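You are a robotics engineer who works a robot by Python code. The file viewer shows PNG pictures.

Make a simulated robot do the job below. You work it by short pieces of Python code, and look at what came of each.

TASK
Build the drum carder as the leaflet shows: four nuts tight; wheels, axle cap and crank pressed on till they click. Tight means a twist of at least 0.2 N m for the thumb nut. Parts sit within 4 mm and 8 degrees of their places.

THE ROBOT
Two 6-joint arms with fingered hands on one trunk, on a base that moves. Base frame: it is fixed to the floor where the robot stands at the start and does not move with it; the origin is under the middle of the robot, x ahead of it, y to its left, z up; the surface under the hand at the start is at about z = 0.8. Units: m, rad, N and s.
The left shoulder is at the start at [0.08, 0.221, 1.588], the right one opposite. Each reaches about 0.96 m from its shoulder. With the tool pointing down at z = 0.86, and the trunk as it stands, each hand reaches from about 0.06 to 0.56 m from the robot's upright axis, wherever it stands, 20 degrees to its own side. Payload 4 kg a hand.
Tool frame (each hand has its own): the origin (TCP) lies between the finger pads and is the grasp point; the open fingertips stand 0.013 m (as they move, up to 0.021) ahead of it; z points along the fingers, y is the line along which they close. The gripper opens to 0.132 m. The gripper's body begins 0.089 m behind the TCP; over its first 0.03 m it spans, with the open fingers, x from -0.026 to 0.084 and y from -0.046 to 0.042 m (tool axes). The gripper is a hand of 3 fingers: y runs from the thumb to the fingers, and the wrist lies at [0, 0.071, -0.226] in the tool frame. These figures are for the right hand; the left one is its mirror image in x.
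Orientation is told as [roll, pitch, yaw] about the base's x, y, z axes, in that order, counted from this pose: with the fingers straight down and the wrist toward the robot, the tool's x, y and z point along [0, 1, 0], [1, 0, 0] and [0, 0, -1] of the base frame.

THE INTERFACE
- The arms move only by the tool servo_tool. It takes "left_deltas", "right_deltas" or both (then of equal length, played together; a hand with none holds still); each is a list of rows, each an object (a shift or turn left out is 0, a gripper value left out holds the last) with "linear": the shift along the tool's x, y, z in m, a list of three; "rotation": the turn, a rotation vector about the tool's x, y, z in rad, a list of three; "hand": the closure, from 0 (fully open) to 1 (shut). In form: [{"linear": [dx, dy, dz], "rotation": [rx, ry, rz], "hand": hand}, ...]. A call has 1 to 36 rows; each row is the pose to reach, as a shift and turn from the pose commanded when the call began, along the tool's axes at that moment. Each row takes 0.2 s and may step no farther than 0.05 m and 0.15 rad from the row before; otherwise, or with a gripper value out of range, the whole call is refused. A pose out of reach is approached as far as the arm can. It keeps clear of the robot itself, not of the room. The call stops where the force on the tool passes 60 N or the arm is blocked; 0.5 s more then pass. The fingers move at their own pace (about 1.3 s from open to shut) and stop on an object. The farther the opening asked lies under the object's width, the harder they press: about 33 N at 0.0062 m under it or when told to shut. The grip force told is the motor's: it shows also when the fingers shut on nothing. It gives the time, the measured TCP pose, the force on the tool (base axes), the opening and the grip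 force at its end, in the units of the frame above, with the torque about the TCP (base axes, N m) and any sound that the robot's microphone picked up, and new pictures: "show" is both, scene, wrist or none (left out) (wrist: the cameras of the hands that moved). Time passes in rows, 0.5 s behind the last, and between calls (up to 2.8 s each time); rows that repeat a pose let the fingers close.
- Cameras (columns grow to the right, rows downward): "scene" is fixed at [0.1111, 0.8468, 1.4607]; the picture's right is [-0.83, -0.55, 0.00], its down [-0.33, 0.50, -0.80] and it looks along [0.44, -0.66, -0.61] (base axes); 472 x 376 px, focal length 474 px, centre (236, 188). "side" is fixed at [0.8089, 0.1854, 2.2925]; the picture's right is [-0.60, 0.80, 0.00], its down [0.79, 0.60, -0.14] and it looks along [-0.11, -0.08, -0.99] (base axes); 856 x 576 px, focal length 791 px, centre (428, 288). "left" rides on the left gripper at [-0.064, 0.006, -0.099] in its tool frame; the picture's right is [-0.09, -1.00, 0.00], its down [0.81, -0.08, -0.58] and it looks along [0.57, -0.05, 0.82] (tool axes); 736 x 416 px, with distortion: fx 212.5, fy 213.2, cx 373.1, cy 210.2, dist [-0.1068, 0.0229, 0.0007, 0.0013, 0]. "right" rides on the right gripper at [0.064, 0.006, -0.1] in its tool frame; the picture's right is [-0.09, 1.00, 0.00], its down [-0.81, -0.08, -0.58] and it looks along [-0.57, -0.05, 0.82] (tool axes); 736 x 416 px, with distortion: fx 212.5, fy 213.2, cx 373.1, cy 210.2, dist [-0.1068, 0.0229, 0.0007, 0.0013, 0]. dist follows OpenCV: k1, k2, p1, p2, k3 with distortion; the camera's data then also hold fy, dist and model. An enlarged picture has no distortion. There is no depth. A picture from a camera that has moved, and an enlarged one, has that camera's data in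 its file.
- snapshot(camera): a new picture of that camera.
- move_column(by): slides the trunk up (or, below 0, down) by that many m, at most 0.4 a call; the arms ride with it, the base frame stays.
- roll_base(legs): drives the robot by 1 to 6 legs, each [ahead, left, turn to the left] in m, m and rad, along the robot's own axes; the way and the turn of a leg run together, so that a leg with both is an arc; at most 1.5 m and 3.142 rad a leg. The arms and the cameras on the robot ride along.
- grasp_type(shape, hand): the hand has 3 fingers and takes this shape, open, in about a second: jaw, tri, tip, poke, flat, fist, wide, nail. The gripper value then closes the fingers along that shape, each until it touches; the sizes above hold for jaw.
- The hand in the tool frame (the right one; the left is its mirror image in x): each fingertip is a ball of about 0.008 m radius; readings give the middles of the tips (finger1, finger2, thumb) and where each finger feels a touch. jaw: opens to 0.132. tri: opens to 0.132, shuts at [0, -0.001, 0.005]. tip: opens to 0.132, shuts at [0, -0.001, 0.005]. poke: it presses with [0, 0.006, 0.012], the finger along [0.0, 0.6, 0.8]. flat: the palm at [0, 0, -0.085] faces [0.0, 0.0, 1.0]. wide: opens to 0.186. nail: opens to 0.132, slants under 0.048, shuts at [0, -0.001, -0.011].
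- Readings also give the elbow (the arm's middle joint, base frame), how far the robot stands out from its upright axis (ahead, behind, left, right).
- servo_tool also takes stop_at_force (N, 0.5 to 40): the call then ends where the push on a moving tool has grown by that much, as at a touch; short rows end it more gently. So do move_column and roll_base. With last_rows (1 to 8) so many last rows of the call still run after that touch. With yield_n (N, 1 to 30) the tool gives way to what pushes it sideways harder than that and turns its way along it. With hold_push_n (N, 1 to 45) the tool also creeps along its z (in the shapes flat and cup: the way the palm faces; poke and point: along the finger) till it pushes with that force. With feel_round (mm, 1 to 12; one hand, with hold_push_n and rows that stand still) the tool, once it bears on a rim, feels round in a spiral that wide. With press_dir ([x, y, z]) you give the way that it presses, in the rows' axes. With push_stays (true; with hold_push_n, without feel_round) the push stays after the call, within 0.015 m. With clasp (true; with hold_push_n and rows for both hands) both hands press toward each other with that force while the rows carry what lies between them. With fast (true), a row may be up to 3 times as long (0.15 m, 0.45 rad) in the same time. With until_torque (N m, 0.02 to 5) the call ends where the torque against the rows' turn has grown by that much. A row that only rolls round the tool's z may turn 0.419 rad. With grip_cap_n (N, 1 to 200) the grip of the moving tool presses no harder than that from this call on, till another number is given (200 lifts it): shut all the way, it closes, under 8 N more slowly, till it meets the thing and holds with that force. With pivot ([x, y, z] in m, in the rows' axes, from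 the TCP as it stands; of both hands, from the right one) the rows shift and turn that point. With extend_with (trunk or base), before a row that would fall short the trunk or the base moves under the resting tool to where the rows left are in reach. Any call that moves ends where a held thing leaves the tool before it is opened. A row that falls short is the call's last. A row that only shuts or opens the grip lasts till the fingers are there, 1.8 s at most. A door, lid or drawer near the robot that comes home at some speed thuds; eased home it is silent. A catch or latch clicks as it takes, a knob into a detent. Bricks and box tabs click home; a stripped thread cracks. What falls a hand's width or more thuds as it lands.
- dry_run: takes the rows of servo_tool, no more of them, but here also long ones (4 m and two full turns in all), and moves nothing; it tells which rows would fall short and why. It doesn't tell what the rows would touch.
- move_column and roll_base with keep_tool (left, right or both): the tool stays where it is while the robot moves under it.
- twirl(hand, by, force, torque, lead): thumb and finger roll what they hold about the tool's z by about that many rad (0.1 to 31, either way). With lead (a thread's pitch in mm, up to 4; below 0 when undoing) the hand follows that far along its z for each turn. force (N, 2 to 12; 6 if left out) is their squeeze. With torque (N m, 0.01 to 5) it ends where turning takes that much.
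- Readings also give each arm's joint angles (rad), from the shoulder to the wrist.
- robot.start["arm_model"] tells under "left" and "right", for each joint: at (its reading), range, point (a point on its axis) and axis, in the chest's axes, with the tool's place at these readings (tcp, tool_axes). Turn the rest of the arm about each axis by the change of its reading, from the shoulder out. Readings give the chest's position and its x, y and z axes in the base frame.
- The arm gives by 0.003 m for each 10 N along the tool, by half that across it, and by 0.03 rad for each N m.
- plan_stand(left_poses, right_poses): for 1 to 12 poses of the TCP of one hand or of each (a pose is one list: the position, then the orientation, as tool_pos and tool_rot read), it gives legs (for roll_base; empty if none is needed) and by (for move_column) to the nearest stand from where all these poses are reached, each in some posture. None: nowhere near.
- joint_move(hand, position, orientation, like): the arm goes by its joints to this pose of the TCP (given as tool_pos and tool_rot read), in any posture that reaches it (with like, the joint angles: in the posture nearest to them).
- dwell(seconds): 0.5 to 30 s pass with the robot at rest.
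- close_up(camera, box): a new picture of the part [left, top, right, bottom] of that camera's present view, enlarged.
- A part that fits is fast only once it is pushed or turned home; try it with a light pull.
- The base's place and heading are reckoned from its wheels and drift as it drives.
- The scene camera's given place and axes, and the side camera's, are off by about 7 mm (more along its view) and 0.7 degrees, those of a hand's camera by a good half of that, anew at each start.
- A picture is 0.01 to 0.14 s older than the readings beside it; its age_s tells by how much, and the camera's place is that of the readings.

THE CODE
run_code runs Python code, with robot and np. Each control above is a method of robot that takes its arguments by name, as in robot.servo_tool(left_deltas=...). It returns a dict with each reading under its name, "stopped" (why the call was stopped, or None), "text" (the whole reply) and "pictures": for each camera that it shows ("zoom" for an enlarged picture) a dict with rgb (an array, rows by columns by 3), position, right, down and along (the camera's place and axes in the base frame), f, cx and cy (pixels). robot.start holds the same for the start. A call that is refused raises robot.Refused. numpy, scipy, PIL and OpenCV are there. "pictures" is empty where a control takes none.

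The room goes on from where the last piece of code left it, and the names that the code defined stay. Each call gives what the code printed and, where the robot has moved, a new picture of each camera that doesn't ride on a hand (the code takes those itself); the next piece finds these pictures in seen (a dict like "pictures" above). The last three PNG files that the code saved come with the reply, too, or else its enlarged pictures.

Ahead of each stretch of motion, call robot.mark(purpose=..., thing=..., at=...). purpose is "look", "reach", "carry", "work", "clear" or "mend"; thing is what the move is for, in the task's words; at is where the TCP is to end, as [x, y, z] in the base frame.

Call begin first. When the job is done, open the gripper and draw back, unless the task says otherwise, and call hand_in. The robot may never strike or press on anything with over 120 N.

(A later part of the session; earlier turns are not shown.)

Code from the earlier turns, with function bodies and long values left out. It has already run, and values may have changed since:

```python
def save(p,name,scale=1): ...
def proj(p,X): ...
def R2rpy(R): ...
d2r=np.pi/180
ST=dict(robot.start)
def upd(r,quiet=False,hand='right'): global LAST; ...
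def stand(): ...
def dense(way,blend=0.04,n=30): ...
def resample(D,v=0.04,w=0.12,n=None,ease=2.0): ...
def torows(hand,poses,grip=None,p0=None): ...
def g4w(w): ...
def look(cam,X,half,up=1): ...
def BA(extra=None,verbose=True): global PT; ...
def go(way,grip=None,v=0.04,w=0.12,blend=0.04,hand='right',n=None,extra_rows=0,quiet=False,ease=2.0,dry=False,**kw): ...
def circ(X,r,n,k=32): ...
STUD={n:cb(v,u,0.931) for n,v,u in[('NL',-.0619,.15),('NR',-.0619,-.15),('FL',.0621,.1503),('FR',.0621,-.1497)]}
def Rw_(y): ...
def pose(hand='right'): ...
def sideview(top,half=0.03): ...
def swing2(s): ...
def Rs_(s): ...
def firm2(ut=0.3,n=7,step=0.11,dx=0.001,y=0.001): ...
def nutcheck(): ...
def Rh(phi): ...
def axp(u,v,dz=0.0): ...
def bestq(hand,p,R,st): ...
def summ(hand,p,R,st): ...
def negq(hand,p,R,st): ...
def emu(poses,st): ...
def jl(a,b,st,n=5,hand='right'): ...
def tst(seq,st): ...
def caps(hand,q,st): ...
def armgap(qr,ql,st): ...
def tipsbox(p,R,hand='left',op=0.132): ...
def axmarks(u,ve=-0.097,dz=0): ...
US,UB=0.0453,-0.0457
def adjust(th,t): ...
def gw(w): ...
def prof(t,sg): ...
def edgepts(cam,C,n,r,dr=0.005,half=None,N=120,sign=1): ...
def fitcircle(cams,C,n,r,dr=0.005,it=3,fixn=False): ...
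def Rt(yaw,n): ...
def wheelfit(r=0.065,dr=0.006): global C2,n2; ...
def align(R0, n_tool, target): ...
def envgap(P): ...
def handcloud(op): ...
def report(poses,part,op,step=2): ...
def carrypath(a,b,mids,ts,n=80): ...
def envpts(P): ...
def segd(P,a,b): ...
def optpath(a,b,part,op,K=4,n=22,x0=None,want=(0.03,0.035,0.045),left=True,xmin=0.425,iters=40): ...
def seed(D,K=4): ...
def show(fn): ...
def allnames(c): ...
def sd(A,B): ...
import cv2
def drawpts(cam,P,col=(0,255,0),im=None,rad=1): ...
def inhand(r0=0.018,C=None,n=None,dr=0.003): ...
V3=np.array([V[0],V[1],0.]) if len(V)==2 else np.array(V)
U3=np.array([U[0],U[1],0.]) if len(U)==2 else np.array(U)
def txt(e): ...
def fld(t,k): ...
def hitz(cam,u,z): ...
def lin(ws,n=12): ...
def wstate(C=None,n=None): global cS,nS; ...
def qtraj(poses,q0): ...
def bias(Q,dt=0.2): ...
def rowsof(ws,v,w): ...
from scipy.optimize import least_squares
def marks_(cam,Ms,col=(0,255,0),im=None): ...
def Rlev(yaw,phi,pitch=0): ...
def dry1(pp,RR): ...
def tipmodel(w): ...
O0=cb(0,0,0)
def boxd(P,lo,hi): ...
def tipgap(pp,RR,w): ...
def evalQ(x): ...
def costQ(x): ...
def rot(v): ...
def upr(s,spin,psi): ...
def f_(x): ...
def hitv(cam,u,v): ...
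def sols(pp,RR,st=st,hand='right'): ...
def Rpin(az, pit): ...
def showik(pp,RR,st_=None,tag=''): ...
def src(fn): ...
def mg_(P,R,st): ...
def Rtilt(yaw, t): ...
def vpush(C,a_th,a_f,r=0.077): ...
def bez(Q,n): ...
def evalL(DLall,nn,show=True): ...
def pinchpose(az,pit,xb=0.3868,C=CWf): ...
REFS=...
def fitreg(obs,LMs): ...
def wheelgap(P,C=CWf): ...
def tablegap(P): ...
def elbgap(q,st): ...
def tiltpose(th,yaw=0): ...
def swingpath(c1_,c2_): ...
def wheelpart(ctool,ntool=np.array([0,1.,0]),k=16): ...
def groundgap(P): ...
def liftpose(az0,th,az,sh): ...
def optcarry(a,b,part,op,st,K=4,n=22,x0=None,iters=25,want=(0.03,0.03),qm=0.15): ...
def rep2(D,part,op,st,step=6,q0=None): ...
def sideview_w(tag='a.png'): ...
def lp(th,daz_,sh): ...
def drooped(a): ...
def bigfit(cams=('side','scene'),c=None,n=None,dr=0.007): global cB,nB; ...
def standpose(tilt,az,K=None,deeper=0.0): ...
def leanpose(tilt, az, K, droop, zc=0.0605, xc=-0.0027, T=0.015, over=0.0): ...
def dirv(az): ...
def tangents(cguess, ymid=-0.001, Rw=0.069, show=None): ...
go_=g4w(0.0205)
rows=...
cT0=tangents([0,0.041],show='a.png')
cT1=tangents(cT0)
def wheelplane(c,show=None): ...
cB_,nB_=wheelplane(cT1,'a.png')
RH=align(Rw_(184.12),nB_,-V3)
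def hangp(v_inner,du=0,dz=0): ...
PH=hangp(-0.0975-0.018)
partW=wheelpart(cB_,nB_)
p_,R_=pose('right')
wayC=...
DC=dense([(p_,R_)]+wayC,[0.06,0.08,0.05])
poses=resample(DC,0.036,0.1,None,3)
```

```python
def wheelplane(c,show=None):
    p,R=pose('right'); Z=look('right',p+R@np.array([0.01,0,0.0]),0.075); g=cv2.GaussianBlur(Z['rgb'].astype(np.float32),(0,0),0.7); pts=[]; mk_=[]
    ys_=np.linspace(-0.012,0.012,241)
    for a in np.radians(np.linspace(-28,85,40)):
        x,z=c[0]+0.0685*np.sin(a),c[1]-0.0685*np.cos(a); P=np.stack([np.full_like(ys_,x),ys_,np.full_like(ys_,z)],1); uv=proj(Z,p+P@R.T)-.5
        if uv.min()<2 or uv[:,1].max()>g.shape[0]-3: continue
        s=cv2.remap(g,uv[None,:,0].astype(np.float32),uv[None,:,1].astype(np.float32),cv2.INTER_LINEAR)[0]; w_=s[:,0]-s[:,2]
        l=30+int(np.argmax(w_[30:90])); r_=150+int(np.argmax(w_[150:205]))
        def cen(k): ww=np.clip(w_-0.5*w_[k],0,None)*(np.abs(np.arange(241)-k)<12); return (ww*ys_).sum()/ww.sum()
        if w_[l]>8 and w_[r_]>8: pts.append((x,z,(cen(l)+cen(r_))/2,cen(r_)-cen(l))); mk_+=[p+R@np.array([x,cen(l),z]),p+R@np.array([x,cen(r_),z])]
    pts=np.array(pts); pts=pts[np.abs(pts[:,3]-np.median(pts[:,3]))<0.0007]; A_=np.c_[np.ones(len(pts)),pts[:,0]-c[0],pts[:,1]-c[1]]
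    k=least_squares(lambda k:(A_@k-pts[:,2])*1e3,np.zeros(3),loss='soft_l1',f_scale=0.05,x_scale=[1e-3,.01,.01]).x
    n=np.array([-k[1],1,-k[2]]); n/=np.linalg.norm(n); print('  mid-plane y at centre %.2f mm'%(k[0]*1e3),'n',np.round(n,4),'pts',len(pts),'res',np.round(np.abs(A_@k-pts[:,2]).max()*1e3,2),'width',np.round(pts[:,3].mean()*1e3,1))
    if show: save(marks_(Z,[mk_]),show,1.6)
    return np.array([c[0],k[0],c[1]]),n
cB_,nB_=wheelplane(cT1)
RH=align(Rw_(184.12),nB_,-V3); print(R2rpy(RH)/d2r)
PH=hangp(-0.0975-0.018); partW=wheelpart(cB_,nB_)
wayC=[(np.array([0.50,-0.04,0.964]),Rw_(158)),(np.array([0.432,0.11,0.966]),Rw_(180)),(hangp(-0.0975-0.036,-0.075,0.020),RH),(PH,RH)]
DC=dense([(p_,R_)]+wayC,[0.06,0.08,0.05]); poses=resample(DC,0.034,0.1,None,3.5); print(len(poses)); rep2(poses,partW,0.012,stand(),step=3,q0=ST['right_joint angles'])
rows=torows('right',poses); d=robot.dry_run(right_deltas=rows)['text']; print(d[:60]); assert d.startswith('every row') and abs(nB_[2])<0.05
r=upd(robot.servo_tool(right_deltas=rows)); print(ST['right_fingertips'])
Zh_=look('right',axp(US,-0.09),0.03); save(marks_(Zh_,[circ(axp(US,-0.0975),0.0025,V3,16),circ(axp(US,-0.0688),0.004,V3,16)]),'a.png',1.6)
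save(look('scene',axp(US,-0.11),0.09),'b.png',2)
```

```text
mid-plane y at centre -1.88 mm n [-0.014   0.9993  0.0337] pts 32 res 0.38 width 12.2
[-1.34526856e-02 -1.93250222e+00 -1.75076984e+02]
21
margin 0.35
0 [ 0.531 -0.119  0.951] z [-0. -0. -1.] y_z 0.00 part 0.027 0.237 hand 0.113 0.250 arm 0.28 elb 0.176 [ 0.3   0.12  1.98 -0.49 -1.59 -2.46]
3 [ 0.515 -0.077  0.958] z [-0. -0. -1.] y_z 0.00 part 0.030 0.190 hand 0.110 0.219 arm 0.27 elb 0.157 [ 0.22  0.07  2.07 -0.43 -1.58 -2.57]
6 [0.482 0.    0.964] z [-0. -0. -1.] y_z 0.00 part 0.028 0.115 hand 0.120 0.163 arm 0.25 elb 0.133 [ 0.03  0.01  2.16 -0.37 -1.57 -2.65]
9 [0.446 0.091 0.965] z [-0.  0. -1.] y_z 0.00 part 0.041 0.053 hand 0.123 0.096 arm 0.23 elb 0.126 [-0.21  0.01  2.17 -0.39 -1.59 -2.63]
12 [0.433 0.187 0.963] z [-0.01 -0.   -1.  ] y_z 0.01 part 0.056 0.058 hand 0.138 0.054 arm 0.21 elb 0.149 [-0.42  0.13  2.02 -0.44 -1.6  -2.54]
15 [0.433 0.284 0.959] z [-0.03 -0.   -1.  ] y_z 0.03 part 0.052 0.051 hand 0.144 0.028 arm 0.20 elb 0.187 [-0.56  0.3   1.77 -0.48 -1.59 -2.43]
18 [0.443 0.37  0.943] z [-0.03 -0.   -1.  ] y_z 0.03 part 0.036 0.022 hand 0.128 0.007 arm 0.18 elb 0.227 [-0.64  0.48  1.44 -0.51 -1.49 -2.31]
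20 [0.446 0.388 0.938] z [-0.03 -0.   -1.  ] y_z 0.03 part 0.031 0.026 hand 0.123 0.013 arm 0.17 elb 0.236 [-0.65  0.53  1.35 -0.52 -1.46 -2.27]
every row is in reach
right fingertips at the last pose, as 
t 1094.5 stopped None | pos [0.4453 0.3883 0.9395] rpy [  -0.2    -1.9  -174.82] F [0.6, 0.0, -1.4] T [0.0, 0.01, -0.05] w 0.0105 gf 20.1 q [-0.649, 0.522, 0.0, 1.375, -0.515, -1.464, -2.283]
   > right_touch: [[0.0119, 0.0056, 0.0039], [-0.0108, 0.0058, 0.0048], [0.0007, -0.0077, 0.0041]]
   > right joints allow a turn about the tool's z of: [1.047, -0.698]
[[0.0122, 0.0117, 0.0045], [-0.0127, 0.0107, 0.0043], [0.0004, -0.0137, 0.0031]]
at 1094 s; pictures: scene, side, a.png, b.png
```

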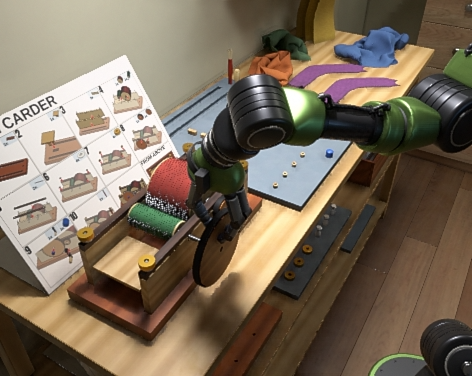

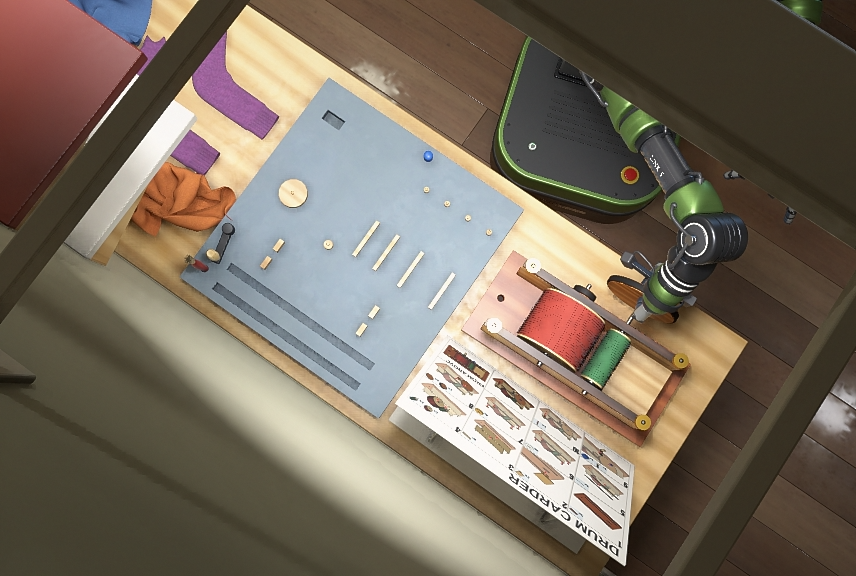

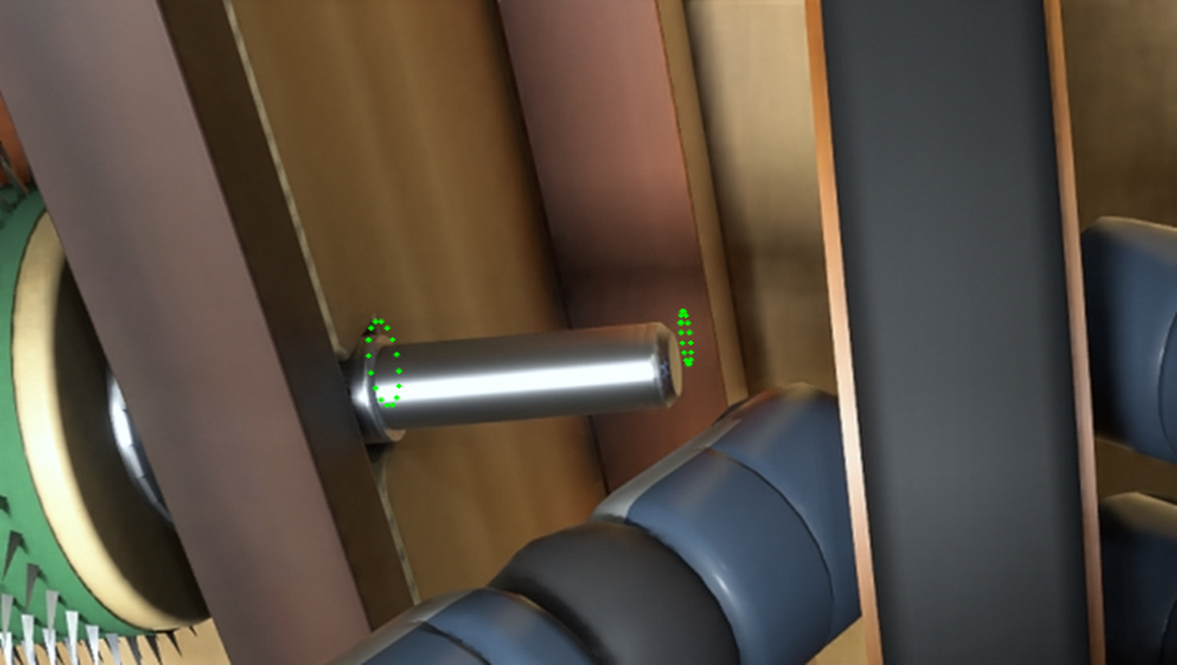

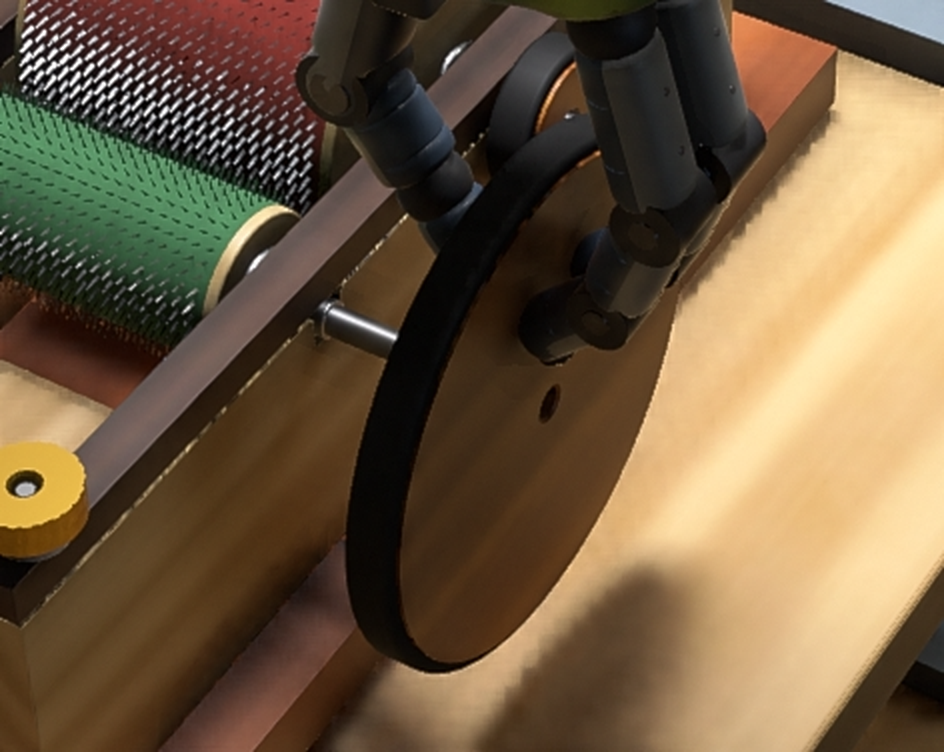

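```python
cT2=tangents(cT1,show='c.png'); cB2,nB2=wheelplane(cT2)
def crop(Z,X,k=5,sz=400,gam=0.7,label=''):
    u_=proj(Z,X); M_=np.array([[k,0,sz/2-k*u_[0]+(k-1)/2],[0,k,sz/2-k*u_[1]+(k-1)/2]],np.float32)
    t_=cv2.warpAffine(Z['rgb'],M_,(sz,sz),flags=cv2.INTER_CUBIC); t_=np.clip(255*(t_/255.)**gam,0,255).astype(np.uint8)
    C_=dict(Z); C_['rgb']=t_; C_['f']=Z['f']*k; C_['fy']=Z.get('fy',Z['f'])*k; C_['cx']=(Z['cx']-u_[0])*k+sz/2; C_['cy']=(Z['cy']-u_[1])*k+sz/2
    if label: cv2.putText(t_,label,(4,16),0,0.5,(255,255,0),1)
    return C_
p_,R_=pose('right'); Xh=p_+R_@(cB2+nB2*0.0073)
ZS1=look('scene',Xh,0.02); ZR1=look('right',axp(US,-0.095),0.012)
T1_=crop(REFS['US_scene'],axp(US,-0.0965),8,500,label='ref tip'); T2_=crop(ZS1,Xh,8,500,0.45,'hole'); T3_=crop(ZR1,axp(US,-0.095,0.002),2.5,500,label='hand')
save(np.hstack([marks_(T1_,[circ(axp(US,-0.0965),0.0025,V3,16),circ(axp(US,-0.095),0.004,V3,16)]),marks_(T2_,[circ(Xh,0.005,V3,16)]),marks_(T3_,[circ(axp(US,-0.0965),0.0025,V3,16),circ(axp(US,-0.095),0.004,V3,16)])]),'a.png',1.1)
def vuz(X): d=X-O0; return np.array([d@V3,d@U3,X[2]])
print('hole outer',np.round(vuz(Xh),4),'US',US,'axis err',np.round([(R_@nB2)@U3,(R_@nB2)[2]],4))
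```

```text
wheel centre in tool x,z mm [-3.97 38.75] angles [  0.17 -51.01]
  mid-plane y at centre 6.66 mm n [ 0.0554  0.9948 -0.0853] pts 5 res 0.28 width 14.7
hole outer [-0.1393  0.0453  0.9019] US 0.0453 axis err [-0.0739  0.118 ]
at 1094 s; pictures: c.png, a.png
```

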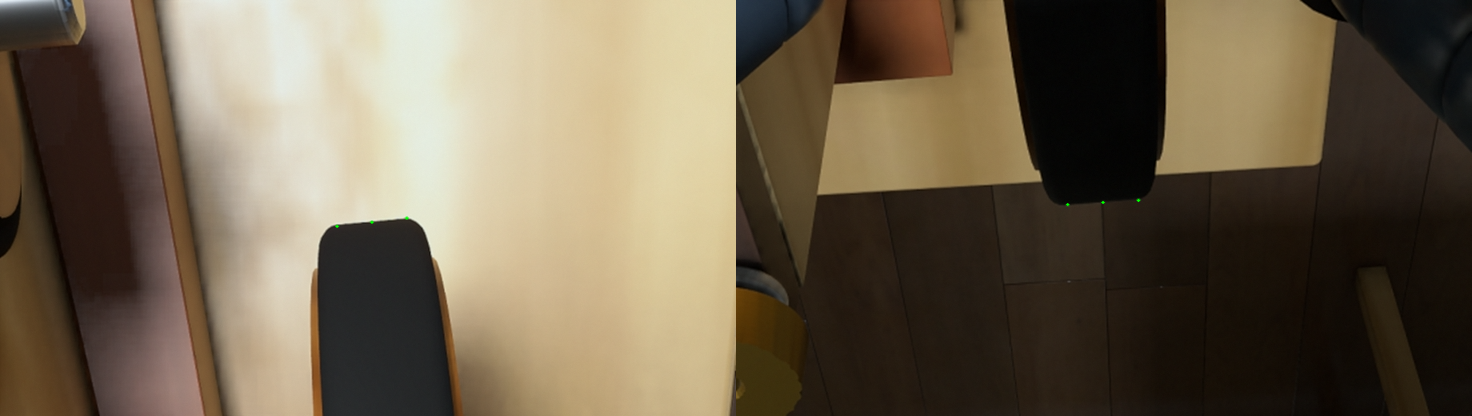

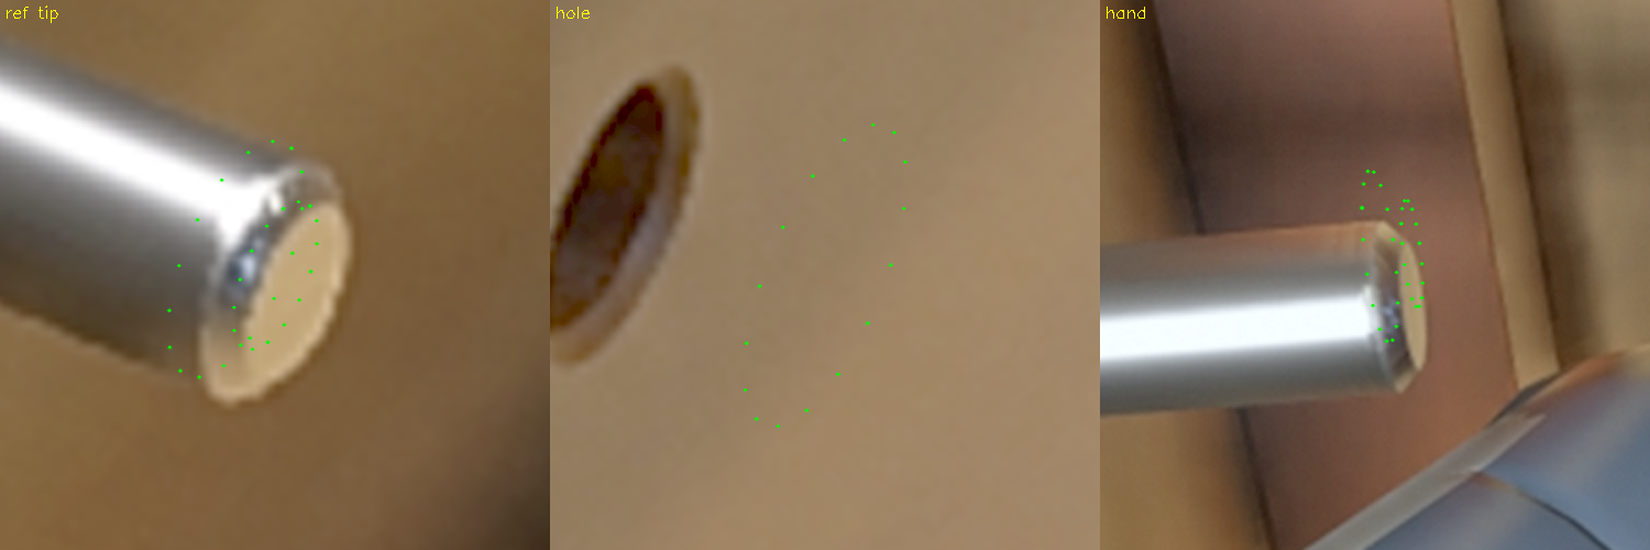

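```python
cB2=np.array([cT2[0],cB_[1],cT2[1]]); nB2=nB_
Xh=p_+R_@(cB2+nB2*0.0073); Xi=p_+R_@(cB2-nB2*0.0073); h_=vuz(Xh); i_=vuz(Xi); print('bore outer',h_.round(4),'inner',i_.round(4))
tipH=vuz(hitz(T3_,np.array([264,277.7]),0.8993)); print('tip ring by hand cam (z given)',tipH.round(4))
tipS_=vuz(hitv(T1_,np.array([244.5,258]),tipH[0])); holeS=vuz(hitv(T2_,np.array([66.8,195.5]),h_[0])); print('scene: tip',tipS_.round(4),'hole',holeS.round(4),'diff',(tipS_-holeS).round(4))
def perp(cam,X):
    d=X-cam['position']; d=np.array([d@U3,d[2]]); d/=np.linalg.norm(d); return np.array([-d[1],d[0]])
eS=perp(T1_,axp(US,-0.1)); eH=perp(T3_,axp(US,-0.095))
bS=eS@(tipS_-holeS)[1:]; bH=eH@(tipH-h_)[1:]
print(eS,eH,'perp offsets',bS,bH,'-> axle minus bore (du,dz)',np.linalg.solve(np.array([eS,eH]),[bS,bH]).round(4))
print('kinematic: ',(tipH-h_)[1:].round(4))
```

```text
bore outer [-0.1308  0.0459  0.9007] inner [-0.1162  0.046   0.9007]
tip ring by hand cam (z given) [-0.095   0.0479  0.8993]
scene: tip [-0.095   0.0436  0.8967] hole [-0.1308  0.0435  0.8988] diff [ 0.0358  0.0001 -0.002 ]
[ 0.76038165 -0.64947652] [0.90499148 0.42542968] perp offsets 0.0013819765853071895 0.0011792458490039982 -> axle minus bore (du,dz) [ 0.0015 -0.0004]
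kinematic:  [ 0.002  -0.0014]
at 1094 s; pictures: none, as the robot has not moved
```

```python
p_,R_=pose('right'); cor=U3*0.0016+np.array([0,0,-0.0008])
steps=[0.003,0.008,0.0125,0.0155]+list(0.0155+0.0016*np.arange(1,12))
poses=[(p_+cor*min(1,(i+1)/2)+V3*s,R_) for i,s in enumerate(steps)]
r=upd(robot.servo_tool(right_deltas=torows('right',poses),stop_at_force=3)); print(ST['right_fingertips'])
def borestate():
    p,R=pose('right'); i_=vuz(p+R@(cB2-nB2*0.0073)); F=np.array(ST['right_force']); print('  bore inner (v,u,z)',i_.round(4),'F (v,u,z)',np.round([F@V3,F@U3,F[2]],1))
borestate()
Zh_=look('right',axp(US,-0.085),0.06); save(Zh_,'a.png',1.6)
save(crop(look('scene',axp(US,-0.095),0.05),axp(US,-0.095),2.5,800,0.6),'b.png')
```

```text
t 1098.0 stopped None | pos [0.4786 0.3902 0.9393] rpy [-1.2000e-01 -1.7700e+00 -1.7492e+02] F [0.6, -0.4, -1.9] T [-0.01, 0.04, 0.01] w 0.0106 gf 20.0 q [-0.604, 0.585, 0.0, 1.272, -0.497, -1.405, -2.3]
   > right_touch: [[0.012, 0.0064, 0.0042], [-0.0108, 0.0059, 0.005], [-0.0003, -0.0079, 0.0039]]
   > right joints allow a turn about the tool's z of: [1.571, -0.524]
[[0.0122, 0.0117, 0.0045], [-0.0127, 0.0107, 0.0043], [0.0004, -0.0137, 0.0031]]
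  bore inner (v,u,z) [-0.0828  0.0454  0.9005] F (v,u,z) [ 0.6 -0.4 -1.9]
at 1098 s; pictures: scene, side, a.png, b.png
```

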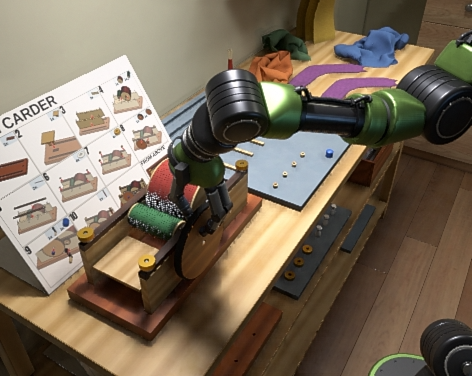

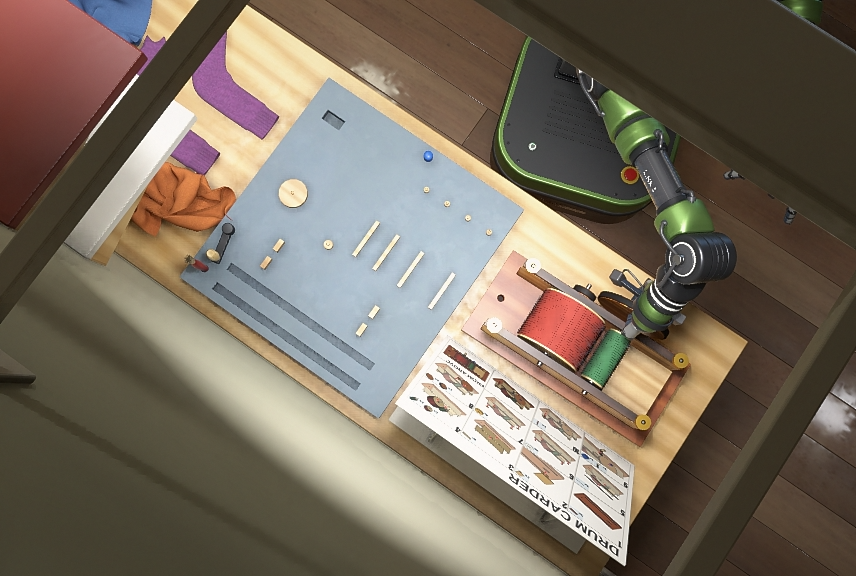

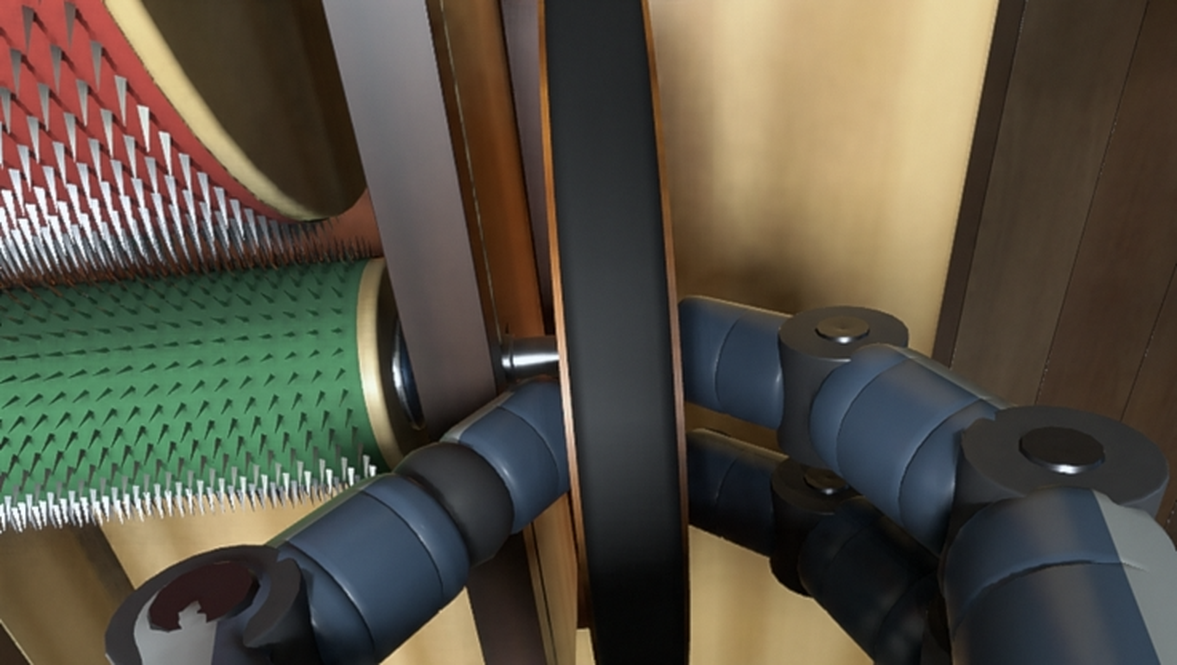

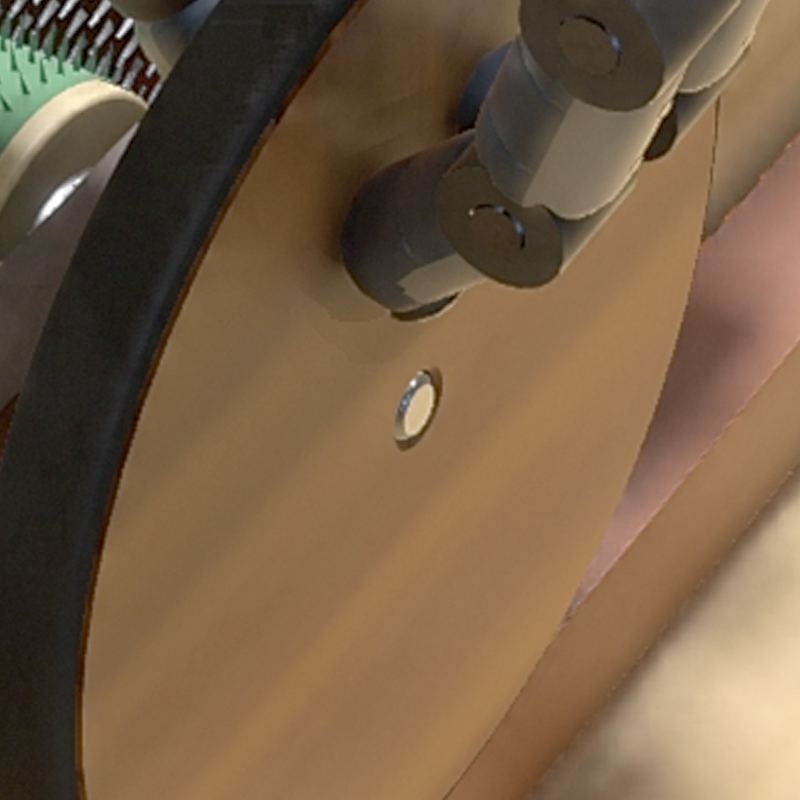

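```python
p_,R_=pose('right')
poses=[(p_+V3*s,R_) for s in 0.0015*np.arange(1,11)]
r=upd(robot.servo_tool(right_deltas=torows('right',poses),stop_at_force=3.5)); print(ST['right_fingertips']); borestate()
Zh_=look('right',axp(US,-0.075),0.09); save(Zh_,'a.png',1.6)
save(crop(look('scene',axp(US,-0.09),0.08),axp(US,-0.09),2,900,0.6),'b.png')
```

```text
t 1100.6 stopped None | pos [0.4924 0.3911 0.9382] rpy [-5.0000e-02 -1.9100e+00 -1.7483e+02] F [-1.8, -0.4, -1.8] T [-0.01, 0.04, 0.0] w 0.0105 gf 20.2 q [-0.585, 0.613, 0.0, 1.222, -0.49, -1.377, -2.307]
   > right_touch: [[0.0116, 0.0047, 0.0051], [-0.0108, 0.0057, 0.0044], [0.0004, -0.0087, 0.0041]]
   > right joints allow a turn about the tool's z of: [1.396, -0.524]
[[0.0122, 0.0117, 0.0045], [-0.0127, 0.0107, 0.0043], [0.0004, -0.0137, 0.0031]]
  bore inner (v,u,z) [-0.069   0.0452  0.8994] F (v,u,z) [-1.8 -0.3 -1.8]
at 1101 s; pictures: scene, side, a.png, b.png
```

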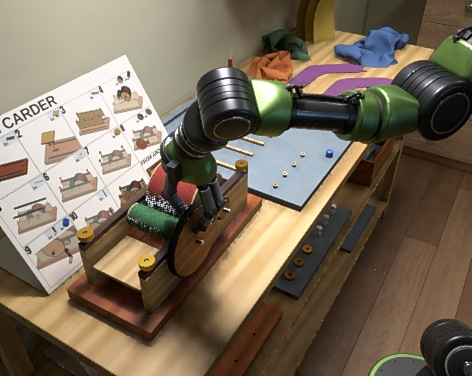

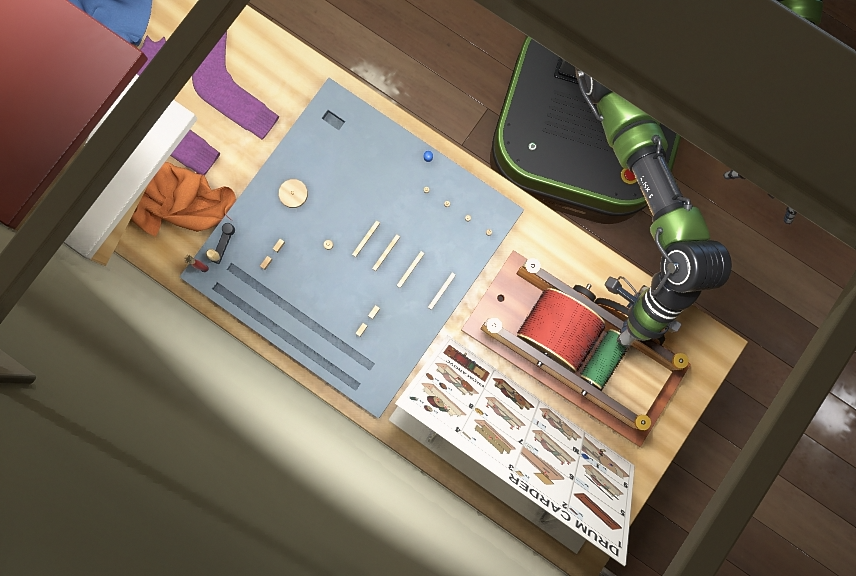

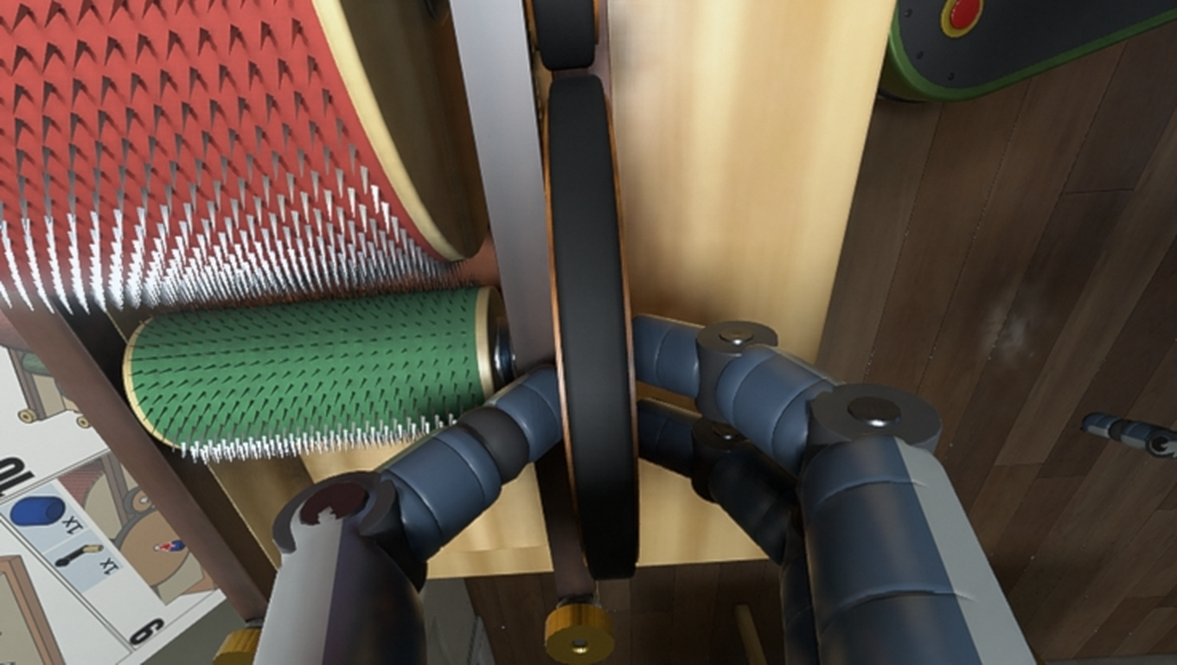

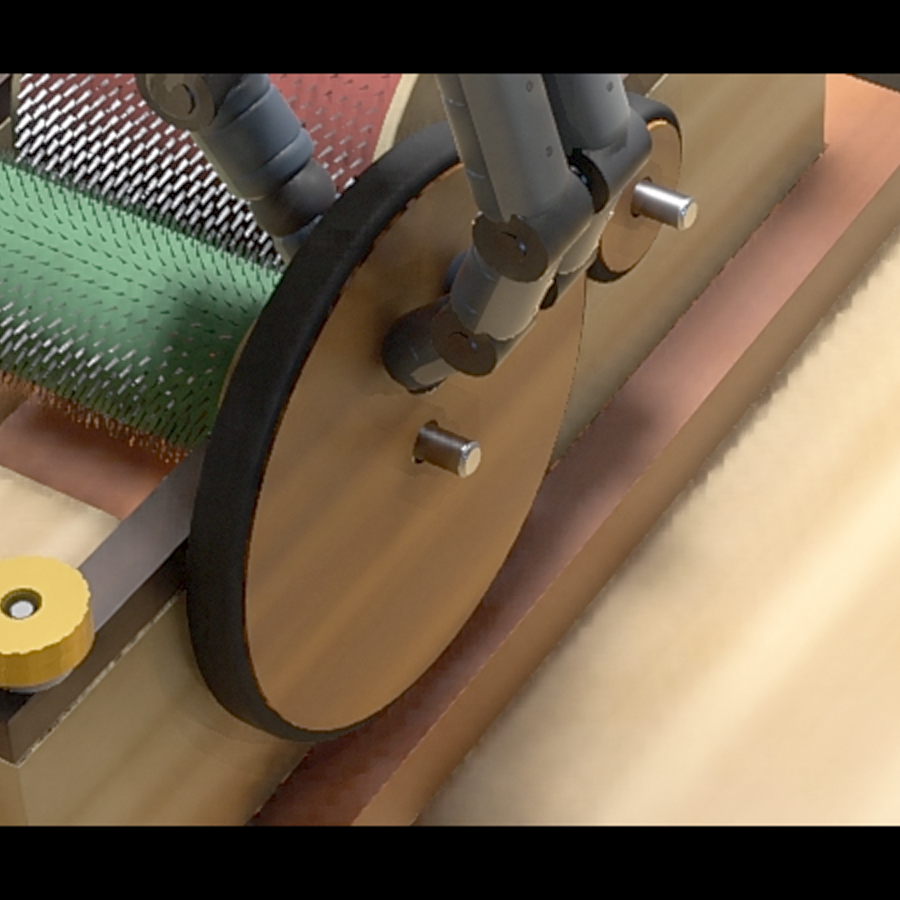

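```python
p_,R_=pose('right')
robot.mark(purpose='work',thing='big wheel',at=[float(x) for x in p_+V3*0.002])
poses=[(p_+V3*s,R_) for s in 0.0006*np.arange(1,13)]
r=upd(robot.servo_tool(right_deltas=torows('right',poses),stop_at_force=10)); print(ST['right_fingertips']); borestate()
Zh_=look('right',axp(0.0,-0.075),0.04); save(Zh_,'a.png',1.6)
```

```text
t 1103.2 stopped None | pos [0.4968 0.3919 0.939 ] rpy [  -0.18   -1.9  -174.95] F [-7.7, -1.3, 1.3] T [-0.01, 0.05, -0.03] w 0.0101 gf 19.9 q [-0.578, 0.625, 0.0, 1.201, -0.489, -1.368, -2.309]
   > right_touch: [[0.0121, 0.0071, 0.0048], [-0.0107, 0.0063, 0.0055], [0.0005, -0.0077, 0.0039]]
   > right joints allow a turn about the tool's z of: [1.396, -0.524]
   > heard: snap
[[0.0122, 0.0117, 0.0045], [-0.0127, 0.0107, 0.0043], [-0.0005, -0.0129, 0.0039]]
  bore inner (v,u,z) [-0.0646  0.0458  0.9002] F (v,u,z) [-7.8 -0.7  1.3]
at 1103 s; pictures: scene, side, a.png
```

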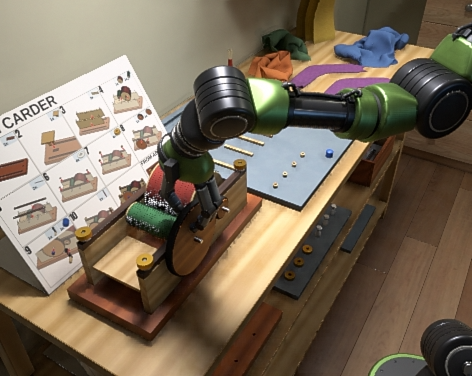

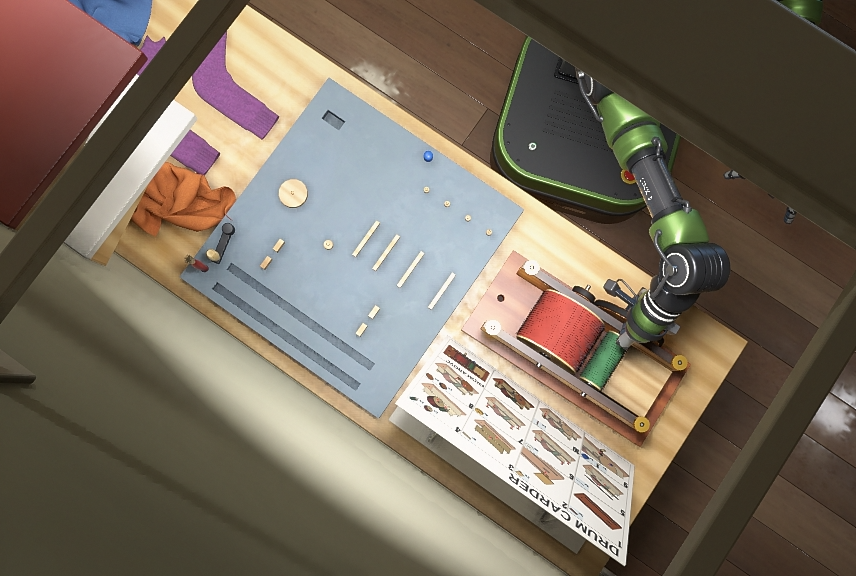

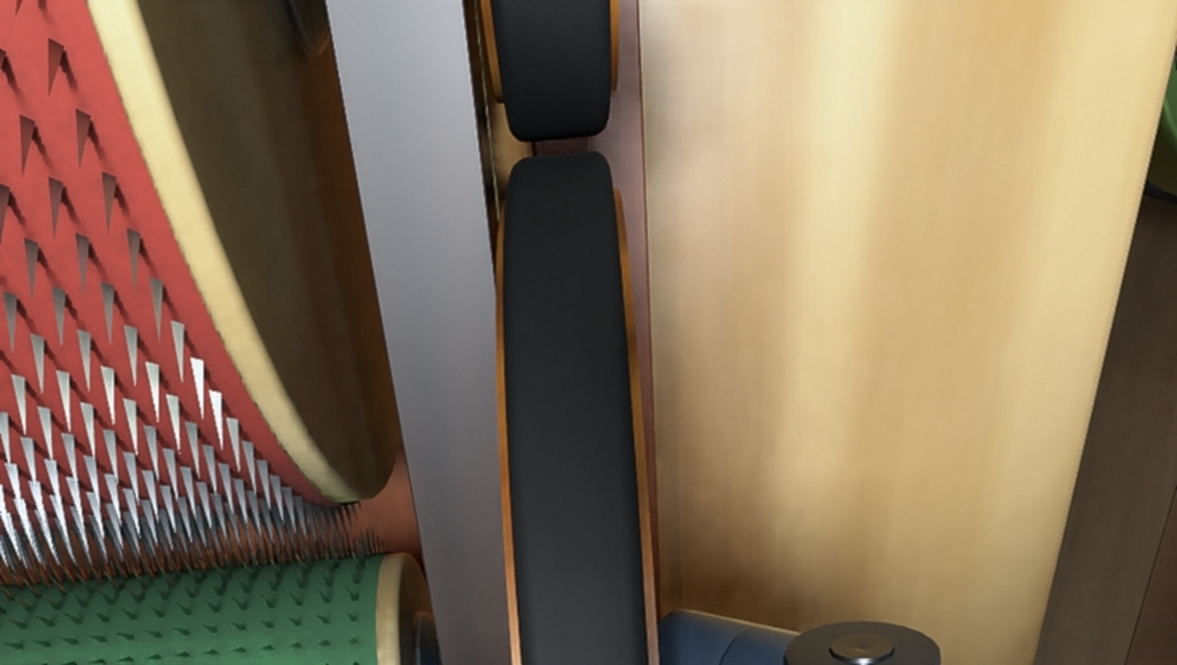

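```python
def nutlean(show=None):
    out={}; tl=[]
    for k in ('NL','NR','FL','FR'):
        X=np.array([*STUD[k][:2],0.933]); Z=look('side',X,0.02); g=np.linspace(-0.02,0.02,201); Pv=X+g[:,None,None]*V3+g[None,:,None]*U3
        uv=proj(Z,Pv.reshape(-1,3)).reshape(201,201,2)-.5; t=cv2.remap(Z['rgb'],uv[...,0].astype(np.float32),uv[...,1].astype(np.float32),cv2.INTER_LINEAR)
        if k not in NUTREF: NUTREF[k]=t
        tl.append(t); out[k]=t
    return out
NUTREF={}
def basecheck():
    tl=[]
    for k in ('bNL','bNR','bFL','bFR','hole'):
        Z=look('side',PT[k],0.02); C_=crop(Z,PT[k],2,240,0.8,k); tl.append(marks_(C_,[[PT[k],PT[k]+V3*0.005]]))
    for k in ('NL','NR','FL','FR'):
        X=np.array([*STUD[k][:2],0.933]); Z=look('side',X,0.02); C_=crop(Z,X,2,240,0.8,k); tl.append(marks_(C_,[circ(X,0.013,[0,0,1],24),[X,X+V3*0.005]]))
    tl.append(tl[0]*0); save(np.vstack([np.hstack(tl[:5]),np.hstack(tl[5:])]),'b.png',1.4)
basecheck()
```

```text
at 1103 s; pictures: b.png
```

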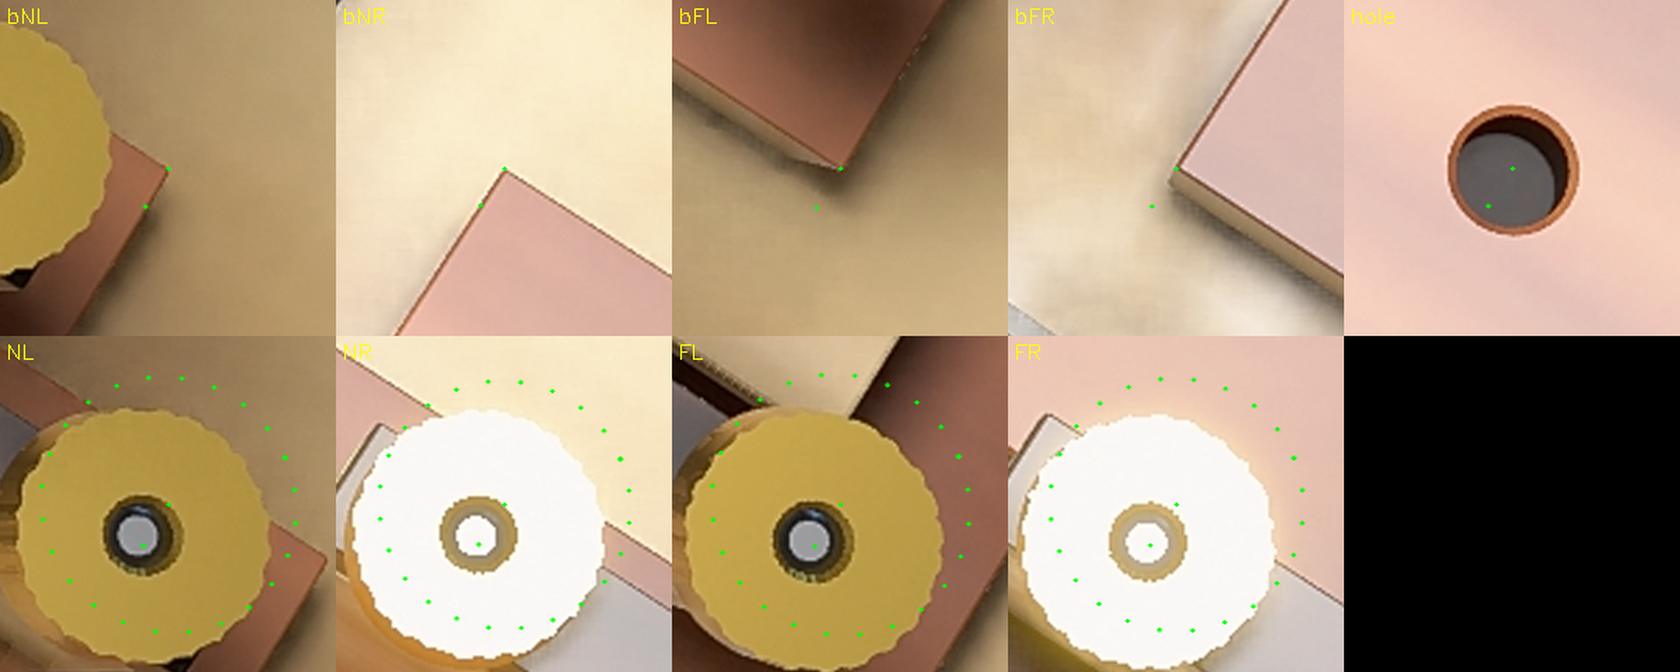

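```python
p_,R_=pose('right')
poses=[(p_-V3*s,R_) for s in (0.002,0.004,0.006,0.0075,0.0085,0.0085,0.0085)]
r=upd(robot.servo_tool(right_deltas=torows('right',poses))); borestate()
basecheck()
save(crop(look('scene',axp(US,-0.09),0.08),axp(US,-0.09),2,900,0.6),'a.png')
```

```text
t 1104.7 stopped None | pos [0.4924 0.3905 0.9379] rpy [-1.7000e-01 -1.6700e+00 -1.7492e+02] F [0.7, -0.5, -0.9] T [0.07, -0.06, 0.03] w 0.0101 gf 19.9 q [-0.586, 0.609, 0.0, 1.229, -0.494, -1.379, -2.307]
   > right_touch: [[0.0123, 0.006, 0.0042], [-0.0108, 0.0059, 0.0045], [-0.0008, -0.0082, 0.0035]]
   > right joints allow a turn about the tool's z of: [1.396, -0.524]
  bore inner (v,u,z) [-0.0689  0.0447  0.8991] F (v,u,z) [ 0.7 -0.5 -0.9]
at 1105 s; pictures: scene, side, b.png, a.png
```

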